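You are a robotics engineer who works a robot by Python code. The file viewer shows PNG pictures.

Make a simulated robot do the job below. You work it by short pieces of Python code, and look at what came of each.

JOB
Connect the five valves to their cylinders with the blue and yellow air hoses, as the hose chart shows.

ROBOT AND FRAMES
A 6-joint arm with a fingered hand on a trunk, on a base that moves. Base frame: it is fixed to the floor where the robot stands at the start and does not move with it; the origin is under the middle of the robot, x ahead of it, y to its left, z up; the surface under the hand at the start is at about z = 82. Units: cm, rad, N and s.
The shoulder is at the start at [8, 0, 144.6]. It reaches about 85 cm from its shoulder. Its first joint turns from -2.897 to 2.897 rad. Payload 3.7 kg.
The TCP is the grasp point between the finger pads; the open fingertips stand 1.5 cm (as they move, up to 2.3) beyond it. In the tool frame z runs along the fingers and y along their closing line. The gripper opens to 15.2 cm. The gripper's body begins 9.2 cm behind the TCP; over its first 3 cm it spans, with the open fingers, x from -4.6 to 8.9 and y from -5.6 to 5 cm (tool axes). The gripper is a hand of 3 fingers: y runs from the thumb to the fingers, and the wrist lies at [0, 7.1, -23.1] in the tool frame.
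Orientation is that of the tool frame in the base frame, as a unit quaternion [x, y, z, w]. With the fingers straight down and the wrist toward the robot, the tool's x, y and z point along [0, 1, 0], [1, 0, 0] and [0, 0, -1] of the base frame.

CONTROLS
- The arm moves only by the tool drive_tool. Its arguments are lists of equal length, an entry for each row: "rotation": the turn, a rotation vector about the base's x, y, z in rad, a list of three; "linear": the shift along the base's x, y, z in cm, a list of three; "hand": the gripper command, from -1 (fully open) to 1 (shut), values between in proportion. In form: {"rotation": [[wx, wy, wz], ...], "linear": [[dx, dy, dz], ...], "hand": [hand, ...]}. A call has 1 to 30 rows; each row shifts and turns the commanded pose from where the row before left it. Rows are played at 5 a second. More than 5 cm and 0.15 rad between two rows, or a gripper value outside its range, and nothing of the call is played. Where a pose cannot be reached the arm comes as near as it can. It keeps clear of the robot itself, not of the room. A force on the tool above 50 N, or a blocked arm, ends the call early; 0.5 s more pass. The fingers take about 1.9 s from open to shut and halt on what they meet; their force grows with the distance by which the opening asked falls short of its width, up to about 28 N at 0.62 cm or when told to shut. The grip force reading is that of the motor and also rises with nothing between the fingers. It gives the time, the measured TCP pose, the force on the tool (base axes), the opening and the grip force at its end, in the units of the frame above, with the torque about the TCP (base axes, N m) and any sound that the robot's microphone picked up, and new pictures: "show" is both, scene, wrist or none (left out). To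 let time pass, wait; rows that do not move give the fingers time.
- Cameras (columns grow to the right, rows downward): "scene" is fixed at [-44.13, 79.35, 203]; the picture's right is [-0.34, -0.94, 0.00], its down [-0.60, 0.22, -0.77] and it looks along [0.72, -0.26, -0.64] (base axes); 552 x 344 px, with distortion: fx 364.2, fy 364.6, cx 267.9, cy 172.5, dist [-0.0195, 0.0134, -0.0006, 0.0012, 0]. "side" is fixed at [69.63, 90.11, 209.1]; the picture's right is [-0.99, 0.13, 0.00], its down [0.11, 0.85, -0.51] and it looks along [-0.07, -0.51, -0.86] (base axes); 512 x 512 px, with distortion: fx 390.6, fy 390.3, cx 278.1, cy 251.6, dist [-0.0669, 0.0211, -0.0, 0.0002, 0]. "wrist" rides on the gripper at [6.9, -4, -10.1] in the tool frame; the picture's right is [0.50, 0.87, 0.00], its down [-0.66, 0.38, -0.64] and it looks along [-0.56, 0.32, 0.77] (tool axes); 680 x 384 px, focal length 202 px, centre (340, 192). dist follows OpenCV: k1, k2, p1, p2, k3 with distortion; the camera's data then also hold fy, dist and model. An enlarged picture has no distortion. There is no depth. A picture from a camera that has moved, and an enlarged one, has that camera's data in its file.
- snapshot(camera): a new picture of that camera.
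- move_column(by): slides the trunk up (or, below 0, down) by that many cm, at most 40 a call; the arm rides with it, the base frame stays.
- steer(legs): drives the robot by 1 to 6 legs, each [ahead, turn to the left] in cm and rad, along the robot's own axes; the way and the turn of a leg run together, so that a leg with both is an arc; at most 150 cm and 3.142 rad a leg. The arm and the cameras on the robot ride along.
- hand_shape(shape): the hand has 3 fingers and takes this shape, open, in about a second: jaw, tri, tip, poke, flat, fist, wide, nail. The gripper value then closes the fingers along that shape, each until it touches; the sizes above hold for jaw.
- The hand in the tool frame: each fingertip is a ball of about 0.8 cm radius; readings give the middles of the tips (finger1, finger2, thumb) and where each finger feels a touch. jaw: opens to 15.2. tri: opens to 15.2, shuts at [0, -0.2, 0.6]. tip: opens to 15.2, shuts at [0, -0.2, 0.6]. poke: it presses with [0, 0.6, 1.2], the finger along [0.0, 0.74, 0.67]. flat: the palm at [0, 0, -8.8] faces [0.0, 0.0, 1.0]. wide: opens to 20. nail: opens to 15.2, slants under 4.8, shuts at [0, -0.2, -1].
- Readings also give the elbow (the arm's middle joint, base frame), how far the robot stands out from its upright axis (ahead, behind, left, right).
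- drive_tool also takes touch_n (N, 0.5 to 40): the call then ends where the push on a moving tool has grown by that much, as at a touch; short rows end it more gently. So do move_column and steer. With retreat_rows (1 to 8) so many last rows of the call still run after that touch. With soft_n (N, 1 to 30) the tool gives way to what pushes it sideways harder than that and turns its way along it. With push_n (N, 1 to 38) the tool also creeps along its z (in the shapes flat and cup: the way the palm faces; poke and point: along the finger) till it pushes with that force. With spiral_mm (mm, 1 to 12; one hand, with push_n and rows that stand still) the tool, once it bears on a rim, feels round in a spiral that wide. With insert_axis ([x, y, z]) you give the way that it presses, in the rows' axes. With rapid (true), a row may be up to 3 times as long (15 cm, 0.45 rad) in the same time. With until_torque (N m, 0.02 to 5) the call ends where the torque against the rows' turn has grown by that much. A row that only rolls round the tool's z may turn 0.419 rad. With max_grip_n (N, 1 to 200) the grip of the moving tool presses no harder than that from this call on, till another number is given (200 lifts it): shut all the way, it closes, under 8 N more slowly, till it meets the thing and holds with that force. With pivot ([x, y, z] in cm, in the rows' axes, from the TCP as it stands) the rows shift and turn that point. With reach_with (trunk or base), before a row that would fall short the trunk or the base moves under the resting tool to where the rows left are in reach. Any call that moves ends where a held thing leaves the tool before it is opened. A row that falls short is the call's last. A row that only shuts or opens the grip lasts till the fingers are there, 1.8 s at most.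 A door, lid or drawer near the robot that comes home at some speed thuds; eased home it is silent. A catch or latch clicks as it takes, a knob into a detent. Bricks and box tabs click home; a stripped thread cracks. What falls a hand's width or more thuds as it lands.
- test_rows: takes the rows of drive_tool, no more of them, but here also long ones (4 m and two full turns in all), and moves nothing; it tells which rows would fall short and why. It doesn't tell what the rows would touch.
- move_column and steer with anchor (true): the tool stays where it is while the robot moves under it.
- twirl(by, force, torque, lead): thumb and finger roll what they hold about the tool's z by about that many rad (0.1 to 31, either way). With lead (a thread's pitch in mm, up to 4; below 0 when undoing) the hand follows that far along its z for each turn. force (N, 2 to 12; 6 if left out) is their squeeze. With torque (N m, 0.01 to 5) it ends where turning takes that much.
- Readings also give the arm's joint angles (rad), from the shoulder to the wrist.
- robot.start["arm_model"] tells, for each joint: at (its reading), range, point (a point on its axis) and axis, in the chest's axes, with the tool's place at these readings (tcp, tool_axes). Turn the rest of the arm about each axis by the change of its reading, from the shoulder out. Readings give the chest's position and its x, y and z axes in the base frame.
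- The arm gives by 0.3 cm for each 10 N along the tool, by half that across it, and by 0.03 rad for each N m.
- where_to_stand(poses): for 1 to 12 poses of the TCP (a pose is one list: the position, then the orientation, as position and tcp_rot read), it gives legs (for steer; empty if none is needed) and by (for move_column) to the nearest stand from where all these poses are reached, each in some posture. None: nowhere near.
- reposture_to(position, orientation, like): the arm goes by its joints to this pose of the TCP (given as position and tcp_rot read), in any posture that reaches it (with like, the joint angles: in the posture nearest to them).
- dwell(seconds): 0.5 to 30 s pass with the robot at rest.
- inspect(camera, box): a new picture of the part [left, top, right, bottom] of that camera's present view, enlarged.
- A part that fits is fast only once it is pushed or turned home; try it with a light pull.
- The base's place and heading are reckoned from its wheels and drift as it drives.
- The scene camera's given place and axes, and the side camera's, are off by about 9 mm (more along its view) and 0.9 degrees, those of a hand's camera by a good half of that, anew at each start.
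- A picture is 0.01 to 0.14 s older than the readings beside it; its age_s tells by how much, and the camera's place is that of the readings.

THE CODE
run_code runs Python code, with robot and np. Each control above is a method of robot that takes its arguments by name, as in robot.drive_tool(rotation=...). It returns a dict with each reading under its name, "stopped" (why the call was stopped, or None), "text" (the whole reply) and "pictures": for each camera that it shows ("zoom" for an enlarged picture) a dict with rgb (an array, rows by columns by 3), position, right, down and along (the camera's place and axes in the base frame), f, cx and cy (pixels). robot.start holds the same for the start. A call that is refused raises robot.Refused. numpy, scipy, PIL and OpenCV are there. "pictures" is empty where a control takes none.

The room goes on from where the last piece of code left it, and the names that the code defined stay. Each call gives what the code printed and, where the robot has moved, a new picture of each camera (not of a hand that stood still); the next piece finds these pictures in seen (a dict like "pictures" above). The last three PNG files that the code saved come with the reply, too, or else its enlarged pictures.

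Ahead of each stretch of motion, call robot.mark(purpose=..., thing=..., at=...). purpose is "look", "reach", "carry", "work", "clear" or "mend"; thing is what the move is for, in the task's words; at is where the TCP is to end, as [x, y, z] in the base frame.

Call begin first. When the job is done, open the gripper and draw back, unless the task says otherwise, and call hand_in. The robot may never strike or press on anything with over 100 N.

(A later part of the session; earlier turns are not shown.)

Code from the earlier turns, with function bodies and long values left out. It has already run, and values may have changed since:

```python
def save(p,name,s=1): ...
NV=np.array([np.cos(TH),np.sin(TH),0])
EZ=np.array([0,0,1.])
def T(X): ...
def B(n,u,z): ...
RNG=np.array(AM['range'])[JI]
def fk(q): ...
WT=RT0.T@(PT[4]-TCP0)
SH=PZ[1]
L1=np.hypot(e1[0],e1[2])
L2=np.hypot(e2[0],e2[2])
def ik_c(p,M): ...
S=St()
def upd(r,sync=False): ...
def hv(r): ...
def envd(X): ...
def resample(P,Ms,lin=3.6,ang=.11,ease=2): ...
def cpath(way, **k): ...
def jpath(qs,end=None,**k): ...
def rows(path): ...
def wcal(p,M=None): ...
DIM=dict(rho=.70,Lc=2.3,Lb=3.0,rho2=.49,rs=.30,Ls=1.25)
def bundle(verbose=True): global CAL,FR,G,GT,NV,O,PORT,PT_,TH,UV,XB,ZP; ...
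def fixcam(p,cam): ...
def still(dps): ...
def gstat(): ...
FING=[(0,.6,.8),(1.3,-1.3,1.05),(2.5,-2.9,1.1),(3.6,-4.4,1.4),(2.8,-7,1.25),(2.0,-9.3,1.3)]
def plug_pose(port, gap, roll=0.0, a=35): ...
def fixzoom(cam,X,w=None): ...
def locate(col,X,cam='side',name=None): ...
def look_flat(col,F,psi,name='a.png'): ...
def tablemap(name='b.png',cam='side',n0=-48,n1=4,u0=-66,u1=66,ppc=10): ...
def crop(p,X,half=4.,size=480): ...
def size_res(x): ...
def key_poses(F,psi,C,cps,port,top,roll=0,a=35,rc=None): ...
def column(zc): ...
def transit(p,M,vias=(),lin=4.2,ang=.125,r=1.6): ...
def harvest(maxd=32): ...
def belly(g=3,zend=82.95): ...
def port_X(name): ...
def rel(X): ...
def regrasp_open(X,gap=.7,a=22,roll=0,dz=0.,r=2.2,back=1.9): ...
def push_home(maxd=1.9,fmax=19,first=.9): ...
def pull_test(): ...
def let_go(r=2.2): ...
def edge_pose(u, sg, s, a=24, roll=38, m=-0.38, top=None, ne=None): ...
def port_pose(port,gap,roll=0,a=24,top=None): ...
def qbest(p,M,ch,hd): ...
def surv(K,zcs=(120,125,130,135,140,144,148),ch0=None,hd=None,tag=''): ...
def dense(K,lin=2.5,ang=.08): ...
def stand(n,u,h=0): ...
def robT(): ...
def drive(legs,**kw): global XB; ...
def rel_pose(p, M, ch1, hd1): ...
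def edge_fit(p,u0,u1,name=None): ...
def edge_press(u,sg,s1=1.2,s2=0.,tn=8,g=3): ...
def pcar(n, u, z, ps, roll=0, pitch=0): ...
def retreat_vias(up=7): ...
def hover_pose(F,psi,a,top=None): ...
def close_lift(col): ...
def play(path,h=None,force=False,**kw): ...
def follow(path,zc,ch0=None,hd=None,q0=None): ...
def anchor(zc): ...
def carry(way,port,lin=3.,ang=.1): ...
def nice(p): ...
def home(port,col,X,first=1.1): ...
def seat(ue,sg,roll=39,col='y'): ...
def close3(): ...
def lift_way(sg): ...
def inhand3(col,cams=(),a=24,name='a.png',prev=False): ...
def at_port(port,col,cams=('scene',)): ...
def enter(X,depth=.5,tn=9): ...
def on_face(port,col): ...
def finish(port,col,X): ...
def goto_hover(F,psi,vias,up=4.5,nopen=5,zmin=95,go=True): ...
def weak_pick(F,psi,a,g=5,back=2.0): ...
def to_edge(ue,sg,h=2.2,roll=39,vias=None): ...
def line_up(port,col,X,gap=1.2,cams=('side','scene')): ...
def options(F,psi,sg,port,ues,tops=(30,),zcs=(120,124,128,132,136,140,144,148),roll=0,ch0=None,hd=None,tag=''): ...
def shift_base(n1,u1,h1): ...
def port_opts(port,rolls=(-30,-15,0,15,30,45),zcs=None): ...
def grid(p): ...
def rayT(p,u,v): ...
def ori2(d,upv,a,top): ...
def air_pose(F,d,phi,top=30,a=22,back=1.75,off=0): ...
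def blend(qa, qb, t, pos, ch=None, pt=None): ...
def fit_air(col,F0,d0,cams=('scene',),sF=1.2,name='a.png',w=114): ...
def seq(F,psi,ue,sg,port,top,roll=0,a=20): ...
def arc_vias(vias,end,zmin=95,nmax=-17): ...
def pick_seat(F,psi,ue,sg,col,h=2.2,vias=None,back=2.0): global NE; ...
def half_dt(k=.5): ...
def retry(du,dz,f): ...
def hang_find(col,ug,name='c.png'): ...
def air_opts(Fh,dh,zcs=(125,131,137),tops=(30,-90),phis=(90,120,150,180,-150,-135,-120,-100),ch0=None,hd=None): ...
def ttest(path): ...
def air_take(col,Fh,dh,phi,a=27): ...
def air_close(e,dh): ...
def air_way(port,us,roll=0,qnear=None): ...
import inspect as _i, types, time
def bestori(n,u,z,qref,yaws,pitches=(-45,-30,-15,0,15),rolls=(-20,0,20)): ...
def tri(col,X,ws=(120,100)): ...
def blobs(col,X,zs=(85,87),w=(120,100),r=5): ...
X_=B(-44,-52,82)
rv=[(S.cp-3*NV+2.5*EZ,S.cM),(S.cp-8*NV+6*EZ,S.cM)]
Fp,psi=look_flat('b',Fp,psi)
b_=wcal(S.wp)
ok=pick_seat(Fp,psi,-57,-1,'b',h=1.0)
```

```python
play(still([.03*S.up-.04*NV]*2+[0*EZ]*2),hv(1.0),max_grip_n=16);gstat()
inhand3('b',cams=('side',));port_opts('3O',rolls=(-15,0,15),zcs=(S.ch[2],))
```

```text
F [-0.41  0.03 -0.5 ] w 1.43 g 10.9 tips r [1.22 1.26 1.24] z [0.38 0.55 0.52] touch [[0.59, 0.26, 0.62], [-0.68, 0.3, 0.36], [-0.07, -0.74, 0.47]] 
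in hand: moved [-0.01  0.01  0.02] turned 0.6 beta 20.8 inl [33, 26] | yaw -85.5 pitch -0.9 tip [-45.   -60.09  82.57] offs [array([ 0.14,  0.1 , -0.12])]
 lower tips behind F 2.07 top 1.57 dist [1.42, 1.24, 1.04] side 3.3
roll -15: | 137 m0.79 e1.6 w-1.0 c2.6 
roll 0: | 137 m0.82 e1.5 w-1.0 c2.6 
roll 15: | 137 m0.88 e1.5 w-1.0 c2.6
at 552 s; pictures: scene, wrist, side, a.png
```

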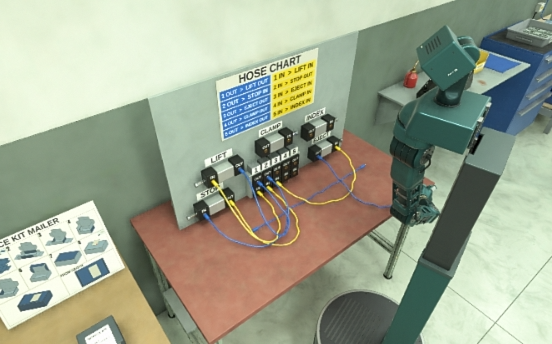

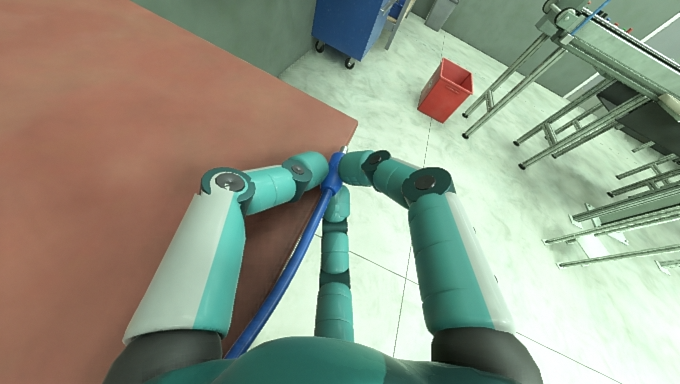

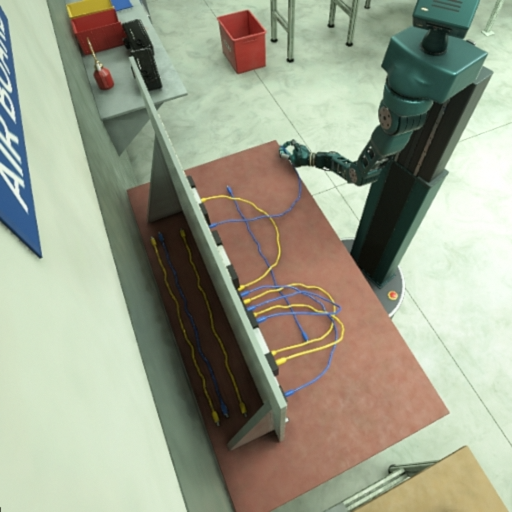

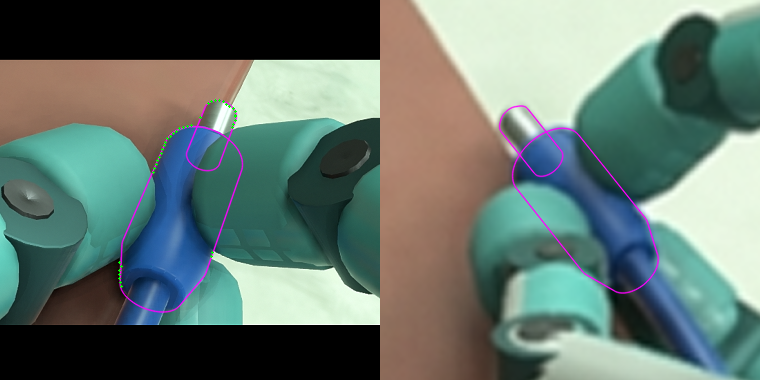

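```python
port='3O';half_dt();pp,Mp=plug_pose(port,2.2,0.,24)
way=lift_way(-1)+[pcar(-38,-53,94,-72,22,-5),pcar(-27,-34,104,-42,5,-10),pcar(-19,-12,102,-15,0,-5),pcar(-10,-1,94,-2,0,0),(pp,Mp)]
carry(way,port)
X=at_port(port,'b',cams=('side','scene'));tablemap('c.png')
```

```text
rows 31 joint margin 0.16 max step 0.14 clear (1.9, 'palm', 'table', 0) end q [ 0.25  0.01  1.71  0.68 -0.99  0.54]
body/joint margin (-0.07, 0.14)
Traceback (most recent call last):
  File "code218", line 3, in <module>
    carry(way,port)
    ~~~~~^^^^^^^^^^
  File "code131", line 5, in carry
    play(path);stat();gstat()
    ~~~~^^^^^^
  File "code128", line 10, in play
    if 'would fall short' in t: raise Exception(t)
                                ^^^^^^^^^^^^^^^^^^
Exception: would fall short: row 11, 12, 13, 14, 15, 16 (row 11: the arm would meet the robot's body; short by 2.0 cm and 0.052 rad; another posture of the arm reaches the last pose; with reach_with the robot looks for a place from which the rows are in reach)
fingertips at the last pose, as now bent (base frame): [[72.9, 29.5, 93.8], [72.7, 28.3, 91.9], [72.1, 30.5, 91.9]]
at 552 s; pictures: scene, wrist, side
```

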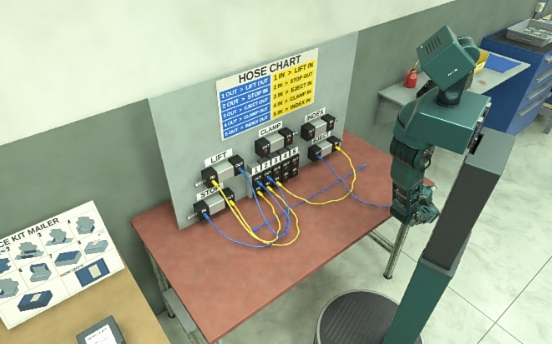

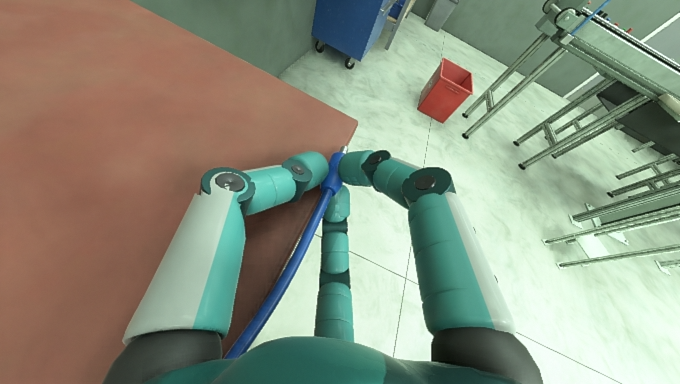

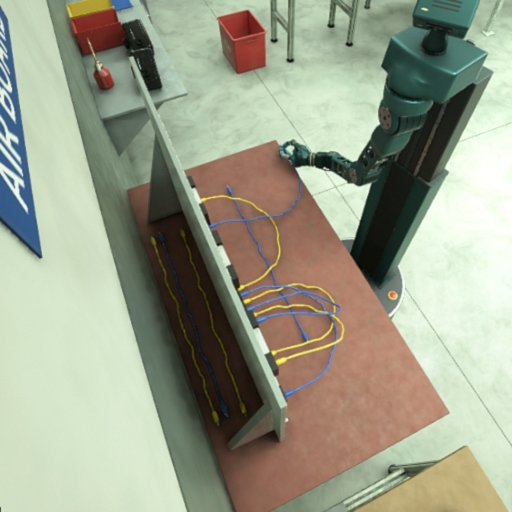

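```python
way=lift_way(-1)+[pcar(-37,-53,93,-70,22,-8),pcar(-22,-35,100,-35,8,-12),pcar(-14,-14,98,-10,0,-8),pcar(-8.5,-2,93.5,-1,0,-2),(pp,Mp)]
path=cpath(way,lin=3.,ang=.1);fo=follow(path,S.ch[2],q0=S.q);print(fo[0][:2],ttest(path))
if fo[0][0]>.05:
    carry(way,port)
    X=at_port(port,'b',cams=('side','scene'));tablemap('c.png')
```

```text
(0.34, 0.11) every row is in reach
rows 30 joint margin 0.47 max step 0.11 clear (1.9, 'palm', 'table', 0) end q [ 0.25  0.01  1.71  0.68 -0.99  0.54]
body/joint margin (0.34, 0.11)
T [-5.79 -0.21 92.74] err [ 0.05 -0.11  0.03] 0.005 F [-0.02 -0.73  0.4 ] q [ 0.26  0.01  1.72  0.68 -1.    0.55] zc 137.26 tips r [1.23 1.26 1.24] z [0.51 0.55 0.52] grip 10.7 
F [-0.02 -0.73  0.4 ] w 1.39 g 10.7 tips r [1.23 1.26 1.24] z [0.51 0.55 0.52] touch [[0.58, 0.25, 0.62], [-0.72, 0.25, 0.42], [-0.09, -0.62, 0.58]] 
ports [('3O', [0.01, 0.08, 0.04]), ('5O', [0.17, -0.22, -0.04])]
3O seen [-0.01  0.07 92.35] model [ 0.    0.   92.31] e 1.05 n 183
in hand: moved [0.08 0.09 0.01] turned 1.8 beta 18.0 inl [39, 54, 24] | yaw 0.8 pitch -1.7 tip [-2.17 -0.14 92.4 ] offs [array([0.11, 0.07, 0.  ]), array([ 0.01,  0.08, -0.02])]
 lower tips behind F 2.09 top 1.55 dist [1.25, 1.23, 1.17] side 2.6
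rel [ 2.16  0.21 -0.05]
at 559 s; pictures: scene, wrist, side, a.png, b.png, c.png
```

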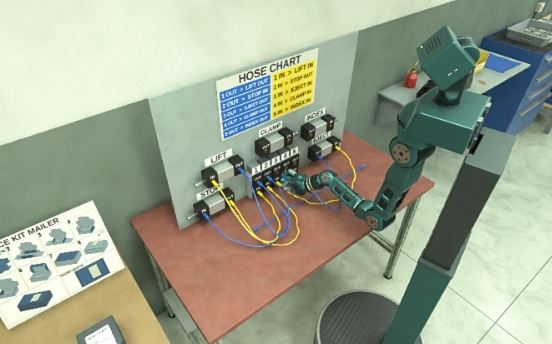

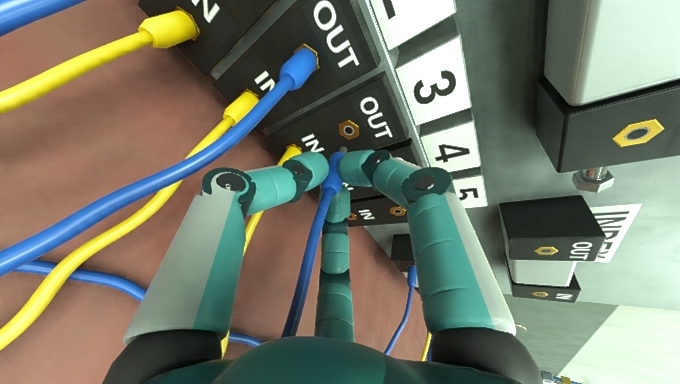

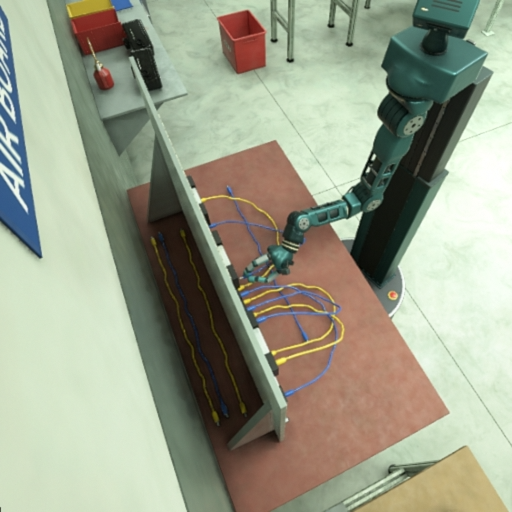

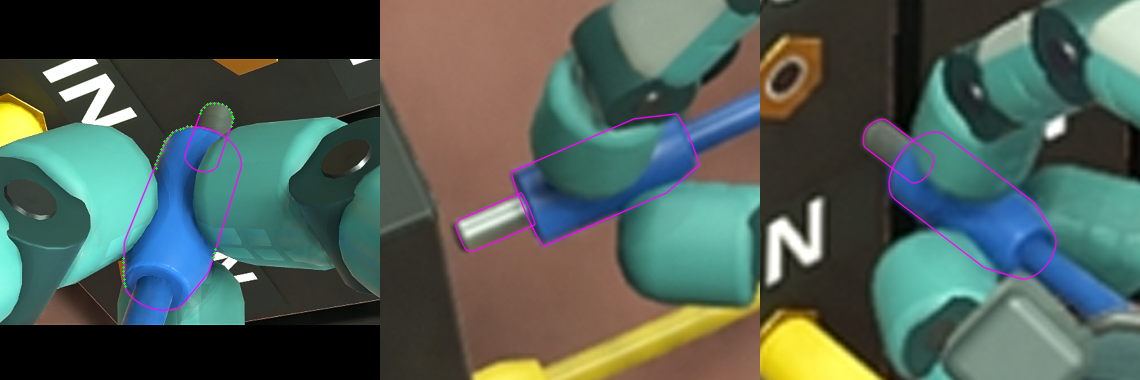

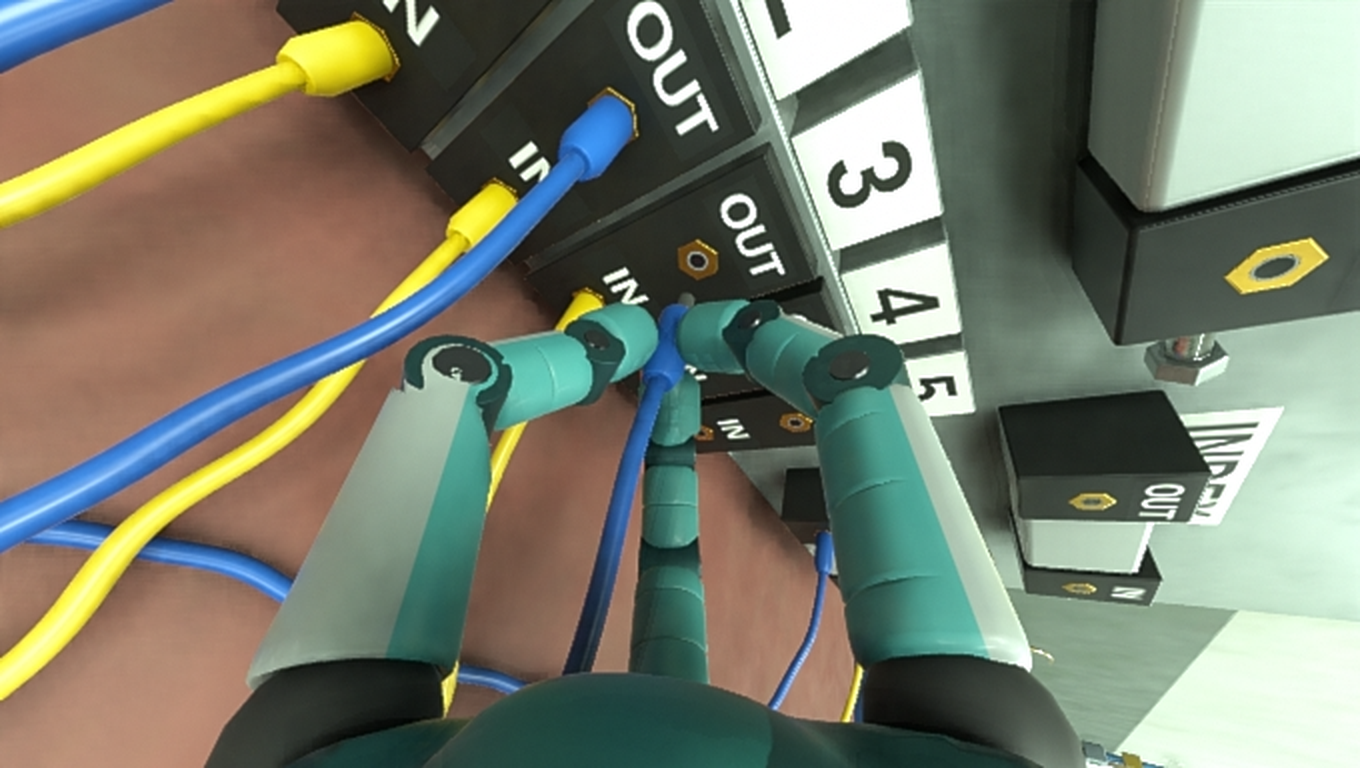

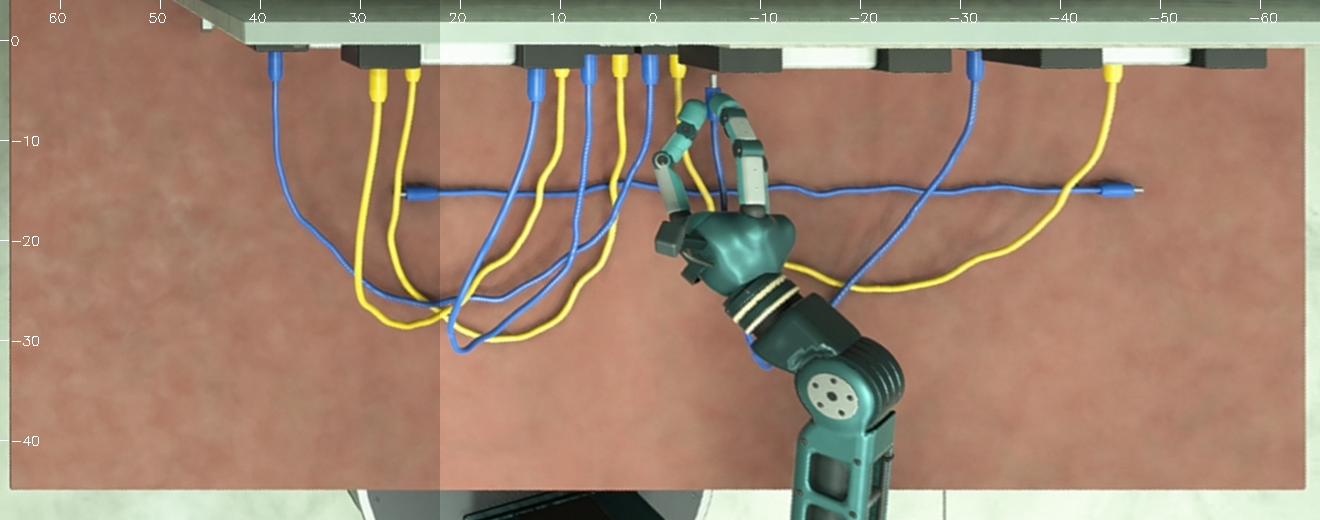

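```python
def go_in(port,col,X,cams=('side','scene'),gap=1.4):
    F0=S.Ft.copy();X=line_up(port,col,X,gap=gap,cams=cams);d=S.M@S.dt
    if np.linalg.norm(S.Ft-F0)>.3 or np.degrees(np.arccos(d@NV))>3.5 or np.abs(rel(X)[1:]).max()>.35: print('look first');return X,None
    S.Ft=S.Ft-.35*(S.Ft-F0);return X,finish(port,col,X)
X,ok=go_in(port,'b',X);print(ok)
```

```text
3O seen [-0.06  0.08 92.26] model [ 0.    0.   92.31] e 0.99 n 186
in hand: moved [-0.18 -0.1  -0.1 ] turned 0.1 beta 18.0 inl [39, 46, 28] | yaw -0.0 pitch -0.2 tip [-1.45  0.18 92.16] offs [array([-0.02,  0.1 , -0.04]), array([-0.05,  0.06, -0.08])]
 lower tips behind F 1.97 top 1.39 dist [1.42, 1.2, 1.1] side 2.6
rel [ 1.43 -0.12  0.08]
entered 0.12, stopped False F [-4.31  1.61  2.3 ] w 1.32 g 16.3 tips r [1.13 1.22 1.24] z [0.4  0.46 0.52] touch [[0.56, 0.28, 0.6], [-0.65, 0.35, 0.44], [-0.05, -0.85, 0.46]] 
 push 0.99 moved 0.54 [-13.1   0.6   2.4] None
HEARD snap
 push 1.29 moved 1.02 [-11.4   1.9   1.9] snap
F [-11.37   1.9    1.9 ] w 1.37 g 24.0 tips r [1.13 1.22 1.2 ] z [0.4  0.46 0.44] touch [[0.64, 0.28, 0.62], [-0.61, 0.32, 0.54], [-0.07, -0.79, 0.52]] 
pull [7.  1.4 0.5] moved -0.12
F [-0.57  0.19 -0.4 ] w 2.94 g 0.0 tips r [2.33 2.27 2.41] z [0.59 0.57 0.6 ] touch None 
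gap 0.20 yaw 1.3 pitch 1.2 inl [95]
12 seated
True
at 567 s; pictures: scene, wrist, side, a.png, c.png
```

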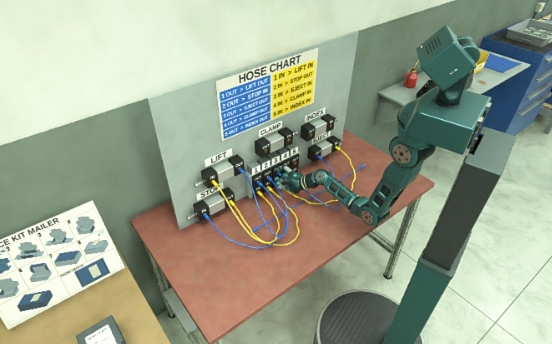

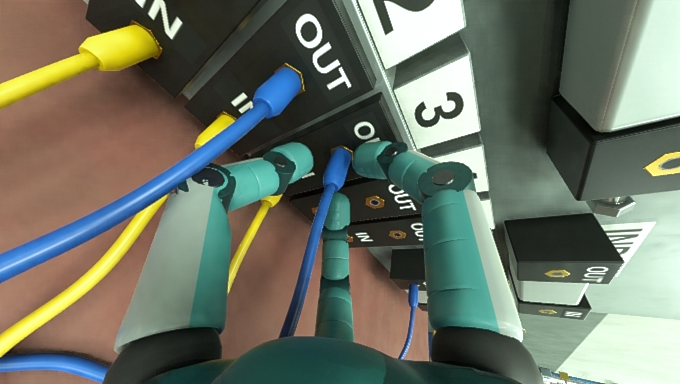

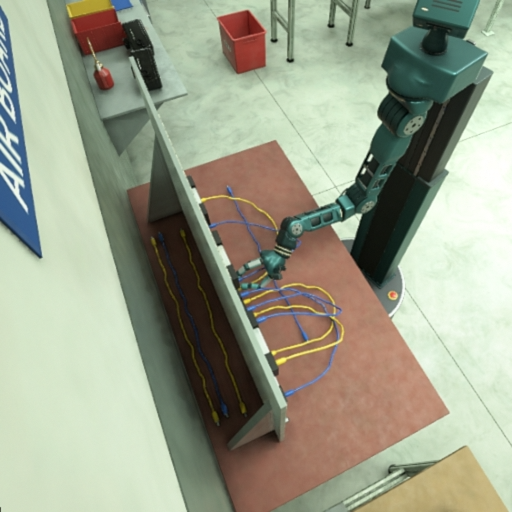

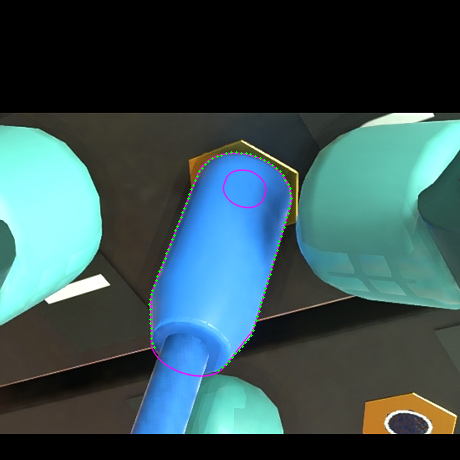

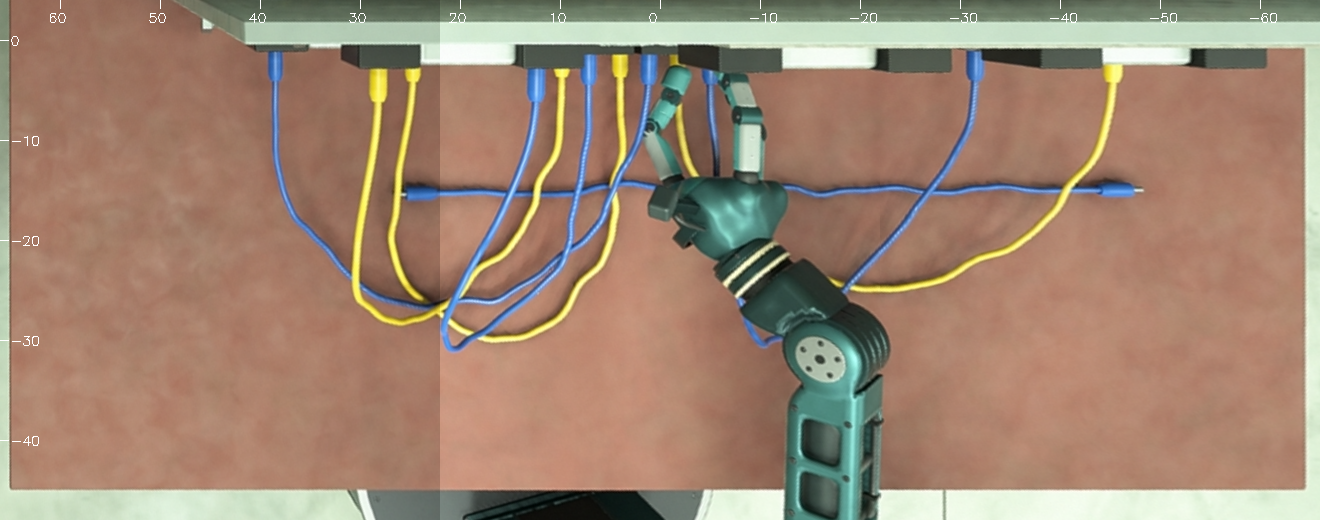

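```python
import linecache
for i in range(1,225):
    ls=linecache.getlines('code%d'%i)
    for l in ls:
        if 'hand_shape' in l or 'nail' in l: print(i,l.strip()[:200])
print(FING);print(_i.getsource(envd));print(S.r['text']);print(DIM)
X_=B(15,-38,85);p1=fixzoom('side',X_,110);save(grid(p1),'a.png',2)
p2=fixzoom('side',B(0,-85,70),260);save(grid(p2),'b.png',2)
p3=fixzoom('scene',B(-20,-85,50),260);save(grid(p3),'c.png',2)
```

```text
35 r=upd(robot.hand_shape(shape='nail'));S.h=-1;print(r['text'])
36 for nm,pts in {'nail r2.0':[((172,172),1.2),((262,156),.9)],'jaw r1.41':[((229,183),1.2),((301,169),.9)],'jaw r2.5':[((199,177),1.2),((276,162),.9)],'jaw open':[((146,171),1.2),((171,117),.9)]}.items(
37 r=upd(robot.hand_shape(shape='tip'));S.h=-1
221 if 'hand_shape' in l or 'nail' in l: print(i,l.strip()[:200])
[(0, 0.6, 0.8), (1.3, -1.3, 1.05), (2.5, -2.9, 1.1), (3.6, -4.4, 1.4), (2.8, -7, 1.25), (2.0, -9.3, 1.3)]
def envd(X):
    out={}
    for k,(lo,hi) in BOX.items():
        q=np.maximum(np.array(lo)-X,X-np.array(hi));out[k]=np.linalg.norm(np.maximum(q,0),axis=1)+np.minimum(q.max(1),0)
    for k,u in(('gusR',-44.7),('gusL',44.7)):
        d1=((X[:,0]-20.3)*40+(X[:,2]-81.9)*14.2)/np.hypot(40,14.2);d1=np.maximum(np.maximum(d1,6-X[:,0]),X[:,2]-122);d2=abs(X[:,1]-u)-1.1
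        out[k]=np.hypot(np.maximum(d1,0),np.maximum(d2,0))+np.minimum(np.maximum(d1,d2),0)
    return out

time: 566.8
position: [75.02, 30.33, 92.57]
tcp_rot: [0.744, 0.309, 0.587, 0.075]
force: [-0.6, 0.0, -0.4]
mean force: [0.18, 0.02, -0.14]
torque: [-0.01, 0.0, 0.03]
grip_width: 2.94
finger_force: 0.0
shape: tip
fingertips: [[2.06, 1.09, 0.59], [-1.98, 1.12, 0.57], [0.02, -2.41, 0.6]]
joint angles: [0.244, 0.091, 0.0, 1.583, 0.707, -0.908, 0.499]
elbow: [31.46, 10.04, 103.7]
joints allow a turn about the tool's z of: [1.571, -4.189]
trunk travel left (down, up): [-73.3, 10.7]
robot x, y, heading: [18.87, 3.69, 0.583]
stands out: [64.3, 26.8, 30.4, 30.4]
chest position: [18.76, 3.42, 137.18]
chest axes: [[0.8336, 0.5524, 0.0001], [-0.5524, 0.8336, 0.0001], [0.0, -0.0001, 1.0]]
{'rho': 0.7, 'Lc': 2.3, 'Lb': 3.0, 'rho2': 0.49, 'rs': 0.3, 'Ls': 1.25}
at 567 s; pictures: a.png, b.png, c.png
```

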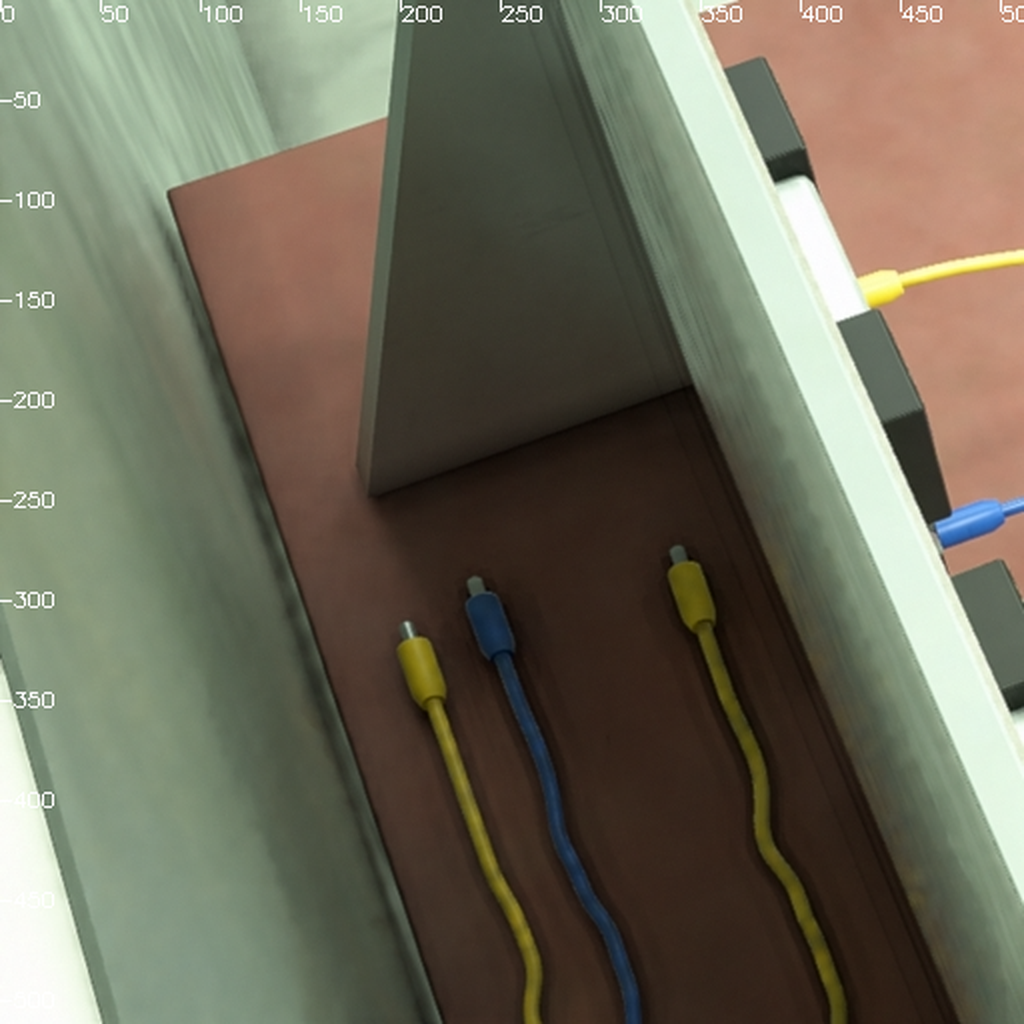

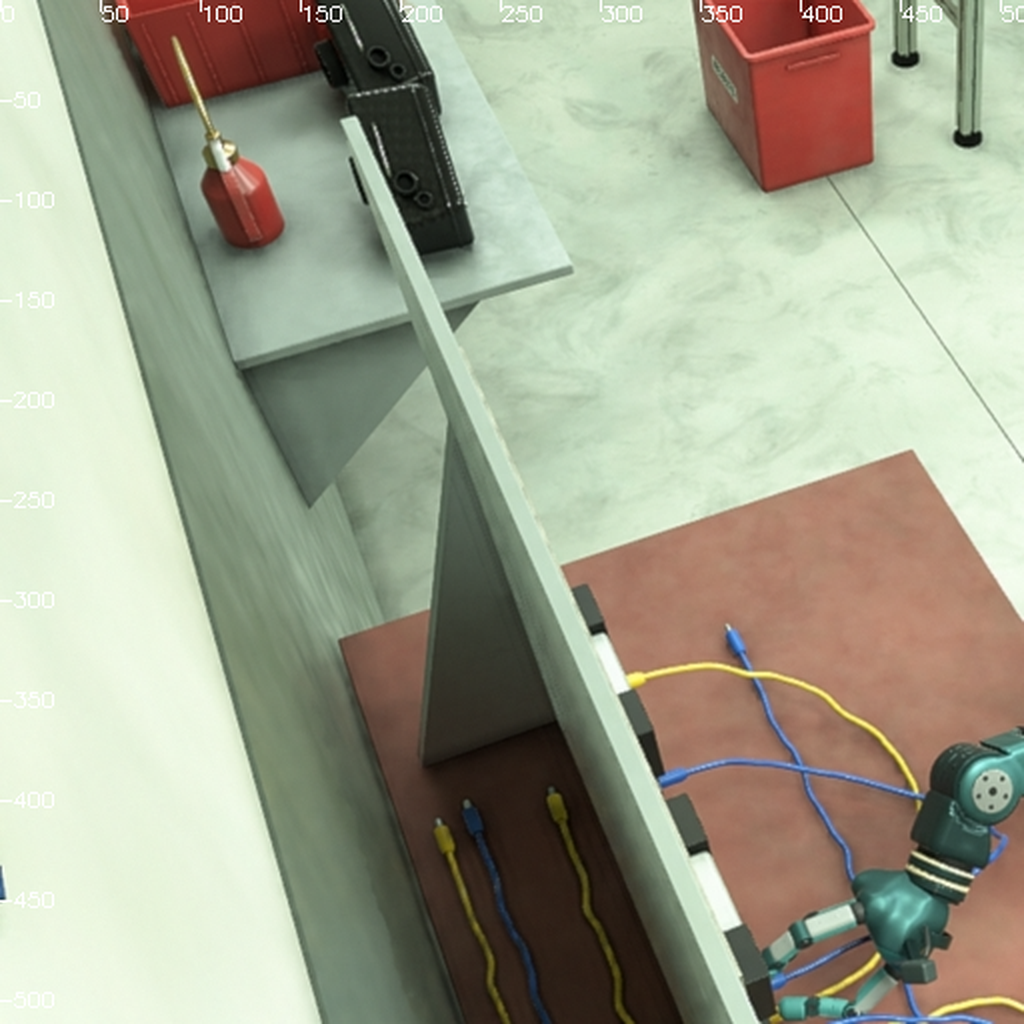

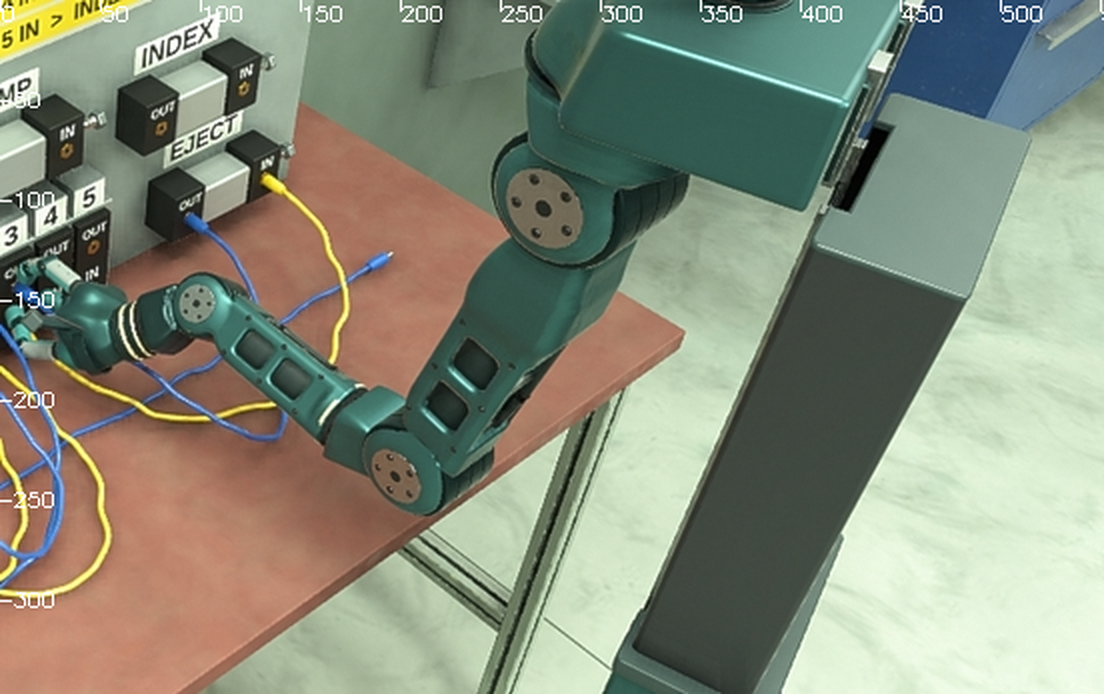

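```python
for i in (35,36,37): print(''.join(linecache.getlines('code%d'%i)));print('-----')
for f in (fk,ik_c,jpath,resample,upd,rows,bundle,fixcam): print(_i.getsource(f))
print(L1,L2,SH,WT,RNG)
BK={}
for nm,col,X_ in(('yA','y',B(21,-33.5,82.7)),('bB','b',B(17.7,-34.5,82.7)),('yC','y',B(9.4,-32.5,82.7))):
    try: BK[nm]=locate(col,X_)
    except Exception as e: print(nm,e)
save(np.hstack([v[2] for v in BK.values()]),'a.png')
for nm,uv in dict(toe=(185,248),toe2=(179,235),corner=(346,192),tabcorner=(84,95),back1=(150,290),back2=(200,450),pan2=(470,480)).items():
    o_,d_=rayT(p1,*uv);print(nm,(o_+d_*(81.96-o_[2])/d_[2]).round(2))
```

```text
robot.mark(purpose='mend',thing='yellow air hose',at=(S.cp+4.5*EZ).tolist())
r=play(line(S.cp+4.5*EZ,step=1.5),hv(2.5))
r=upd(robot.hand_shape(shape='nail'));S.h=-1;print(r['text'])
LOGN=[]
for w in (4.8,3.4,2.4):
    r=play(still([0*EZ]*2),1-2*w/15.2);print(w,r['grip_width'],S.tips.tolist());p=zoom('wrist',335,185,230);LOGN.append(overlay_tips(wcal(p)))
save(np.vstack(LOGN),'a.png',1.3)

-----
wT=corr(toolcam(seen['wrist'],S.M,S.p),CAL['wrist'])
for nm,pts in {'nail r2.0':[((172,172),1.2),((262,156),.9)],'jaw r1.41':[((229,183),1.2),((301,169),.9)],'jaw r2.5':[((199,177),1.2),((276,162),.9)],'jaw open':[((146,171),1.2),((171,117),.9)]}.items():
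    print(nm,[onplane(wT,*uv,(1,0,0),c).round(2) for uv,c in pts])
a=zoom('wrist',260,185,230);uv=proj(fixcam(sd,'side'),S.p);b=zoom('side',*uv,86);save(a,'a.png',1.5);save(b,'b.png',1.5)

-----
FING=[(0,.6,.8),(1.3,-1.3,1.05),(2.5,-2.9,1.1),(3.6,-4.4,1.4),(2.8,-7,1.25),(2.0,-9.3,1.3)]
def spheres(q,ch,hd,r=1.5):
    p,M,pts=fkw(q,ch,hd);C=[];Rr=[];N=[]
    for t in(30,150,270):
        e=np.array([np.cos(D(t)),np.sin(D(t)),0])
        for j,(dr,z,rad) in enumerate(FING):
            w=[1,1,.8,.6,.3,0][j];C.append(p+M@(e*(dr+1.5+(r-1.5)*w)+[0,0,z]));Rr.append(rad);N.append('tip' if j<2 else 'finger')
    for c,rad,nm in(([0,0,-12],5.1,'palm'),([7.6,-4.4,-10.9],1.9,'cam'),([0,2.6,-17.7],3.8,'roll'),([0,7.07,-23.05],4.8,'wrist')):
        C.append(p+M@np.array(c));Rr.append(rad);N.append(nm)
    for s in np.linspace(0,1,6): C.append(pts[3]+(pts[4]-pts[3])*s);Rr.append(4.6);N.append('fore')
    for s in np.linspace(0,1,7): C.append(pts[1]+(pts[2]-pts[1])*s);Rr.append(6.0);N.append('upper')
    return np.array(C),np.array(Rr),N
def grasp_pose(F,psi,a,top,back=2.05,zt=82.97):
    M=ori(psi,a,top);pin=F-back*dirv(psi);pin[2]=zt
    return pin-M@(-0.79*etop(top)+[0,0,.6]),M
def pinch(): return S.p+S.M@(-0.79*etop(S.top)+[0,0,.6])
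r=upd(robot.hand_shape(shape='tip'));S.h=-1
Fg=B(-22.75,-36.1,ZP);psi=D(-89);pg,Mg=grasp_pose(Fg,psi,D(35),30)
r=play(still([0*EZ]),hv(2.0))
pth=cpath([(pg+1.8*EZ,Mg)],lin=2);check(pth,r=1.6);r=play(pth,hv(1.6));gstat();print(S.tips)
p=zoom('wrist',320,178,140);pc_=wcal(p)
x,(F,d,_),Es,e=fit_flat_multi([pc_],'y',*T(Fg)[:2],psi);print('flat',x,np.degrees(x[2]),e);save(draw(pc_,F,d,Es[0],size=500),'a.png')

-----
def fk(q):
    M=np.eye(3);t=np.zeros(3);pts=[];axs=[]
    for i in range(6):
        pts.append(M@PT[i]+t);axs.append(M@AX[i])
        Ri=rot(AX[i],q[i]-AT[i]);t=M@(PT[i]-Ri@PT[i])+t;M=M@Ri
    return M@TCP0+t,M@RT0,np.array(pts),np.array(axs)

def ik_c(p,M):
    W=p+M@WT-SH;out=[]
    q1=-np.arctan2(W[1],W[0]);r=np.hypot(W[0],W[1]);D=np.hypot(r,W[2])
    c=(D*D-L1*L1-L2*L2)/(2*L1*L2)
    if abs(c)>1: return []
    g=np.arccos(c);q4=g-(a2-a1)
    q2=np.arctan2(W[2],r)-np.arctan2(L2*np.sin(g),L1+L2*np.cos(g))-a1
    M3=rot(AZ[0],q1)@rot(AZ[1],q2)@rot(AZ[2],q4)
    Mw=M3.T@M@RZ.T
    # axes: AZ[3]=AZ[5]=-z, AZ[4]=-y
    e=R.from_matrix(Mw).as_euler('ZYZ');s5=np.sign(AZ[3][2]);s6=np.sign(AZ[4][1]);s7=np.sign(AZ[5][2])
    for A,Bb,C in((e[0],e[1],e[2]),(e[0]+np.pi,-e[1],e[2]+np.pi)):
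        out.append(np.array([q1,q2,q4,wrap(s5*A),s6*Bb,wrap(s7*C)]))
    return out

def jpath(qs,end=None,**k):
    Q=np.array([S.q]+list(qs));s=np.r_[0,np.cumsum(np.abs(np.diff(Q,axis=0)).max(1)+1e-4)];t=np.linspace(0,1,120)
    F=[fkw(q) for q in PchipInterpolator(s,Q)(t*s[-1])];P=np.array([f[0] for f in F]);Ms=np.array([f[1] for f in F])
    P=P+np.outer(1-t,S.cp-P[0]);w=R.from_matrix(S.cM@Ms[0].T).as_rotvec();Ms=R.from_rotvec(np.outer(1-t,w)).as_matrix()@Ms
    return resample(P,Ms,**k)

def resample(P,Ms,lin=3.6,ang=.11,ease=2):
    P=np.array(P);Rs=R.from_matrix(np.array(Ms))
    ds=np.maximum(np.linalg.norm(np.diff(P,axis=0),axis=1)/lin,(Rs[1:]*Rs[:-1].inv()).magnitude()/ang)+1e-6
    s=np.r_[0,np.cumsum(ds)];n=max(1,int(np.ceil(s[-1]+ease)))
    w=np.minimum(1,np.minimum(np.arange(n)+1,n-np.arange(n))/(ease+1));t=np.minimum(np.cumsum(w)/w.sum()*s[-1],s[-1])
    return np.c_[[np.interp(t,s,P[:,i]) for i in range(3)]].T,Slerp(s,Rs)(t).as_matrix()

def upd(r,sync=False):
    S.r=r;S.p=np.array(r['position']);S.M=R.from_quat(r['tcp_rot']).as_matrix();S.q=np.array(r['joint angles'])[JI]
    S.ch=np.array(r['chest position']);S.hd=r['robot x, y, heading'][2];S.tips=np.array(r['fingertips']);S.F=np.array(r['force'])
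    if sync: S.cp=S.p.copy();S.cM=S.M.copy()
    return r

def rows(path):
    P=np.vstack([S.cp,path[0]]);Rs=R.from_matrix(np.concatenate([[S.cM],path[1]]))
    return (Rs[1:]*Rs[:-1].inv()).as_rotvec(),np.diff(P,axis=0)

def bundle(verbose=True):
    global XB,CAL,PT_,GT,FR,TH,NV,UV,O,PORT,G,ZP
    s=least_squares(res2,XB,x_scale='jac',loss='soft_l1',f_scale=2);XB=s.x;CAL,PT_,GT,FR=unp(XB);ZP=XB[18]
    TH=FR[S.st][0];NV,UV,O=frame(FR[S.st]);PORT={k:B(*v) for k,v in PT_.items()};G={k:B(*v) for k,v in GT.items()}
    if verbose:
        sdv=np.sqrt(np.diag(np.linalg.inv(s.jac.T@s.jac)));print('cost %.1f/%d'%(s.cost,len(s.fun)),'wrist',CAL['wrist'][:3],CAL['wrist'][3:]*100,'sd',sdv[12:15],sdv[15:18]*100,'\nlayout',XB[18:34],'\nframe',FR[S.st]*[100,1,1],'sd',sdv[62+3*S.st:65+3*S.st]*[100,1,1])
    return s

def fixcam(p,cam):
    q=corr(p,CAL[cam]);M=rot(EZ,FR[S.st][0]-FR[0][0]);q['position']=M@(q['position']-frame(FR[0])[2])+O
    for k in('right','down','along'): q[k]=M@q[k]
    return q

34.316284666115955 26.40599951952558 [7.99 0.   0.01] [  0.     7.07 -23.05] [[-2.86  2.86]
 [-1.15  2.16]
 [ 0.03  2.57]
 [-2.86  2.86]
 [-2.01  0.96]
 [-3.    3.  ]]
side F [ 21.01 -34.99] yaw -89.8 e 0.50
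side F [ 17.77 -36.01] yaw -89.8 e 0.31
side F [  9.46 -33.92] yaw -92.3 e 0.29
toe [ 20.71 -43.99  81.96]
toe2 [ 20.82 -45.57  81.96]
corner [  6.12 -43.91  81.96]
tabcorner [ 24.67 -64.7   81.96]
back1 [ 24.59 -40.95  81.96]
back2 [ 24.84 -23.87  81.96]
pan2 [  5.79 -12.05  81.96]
at 567 s; pictures: a.png
```

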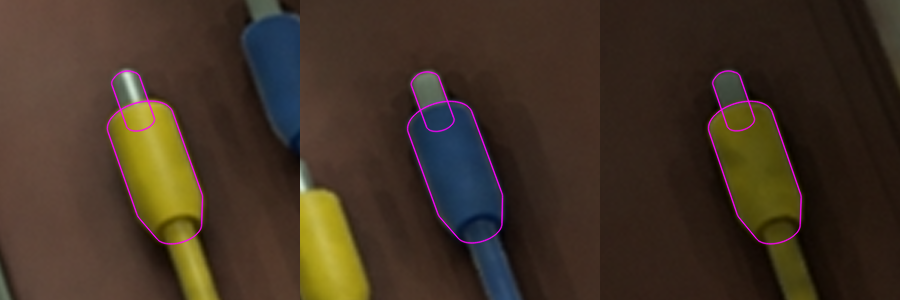

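```python
def atz(p,uv,z): o_,d_=rayT(p,*uv);return (o_+d_*(z-o_[2])/d_[2]).round(2)
def atu(p,uv,u): o_,d_=rayT(p,*uv);return (o_+d_*(u-o_[1])/d_[1]).round(2)
def atn(p,uv,n): o_,d_=rayT(p,*uv);return (o_+d_*(n-o_[0])/d_[0]).round(2)
def tri2(pa,ua,pb,ub):
    o1,d1=rayT(pa,*ua);o2,d2=rayT(pb,*ub);t=np.linalg.lstsq(np.c_[d1,-d2],o2-o1,rcond=None)[0];A1,A2=o1+t[0]*d1,o2+t[1]*d2;return ((A1+A2)/2).round(1),round(float(np.linalg.norm(A1-A2)),2)
pA=fixzoom('side',B(15,-80,70),110);save(grid(pA),'a.png',2)
pB=fixzoom('scene',B(0,-110,85),130);save(grid(pB),'b.png',2)
pC=fixzoom('scene',B(-35,-35,25),200);save(grid(pC),'c.png',2)
print('side cam',T(pA['position']),'scene cam',T(pB['position']))
```

```text
side cam [ 10.21  58.72 209.3 ] scene cam [-101.48   83.03  203.36]
at 567 s; pictures: a.png, b.png, c.png
```

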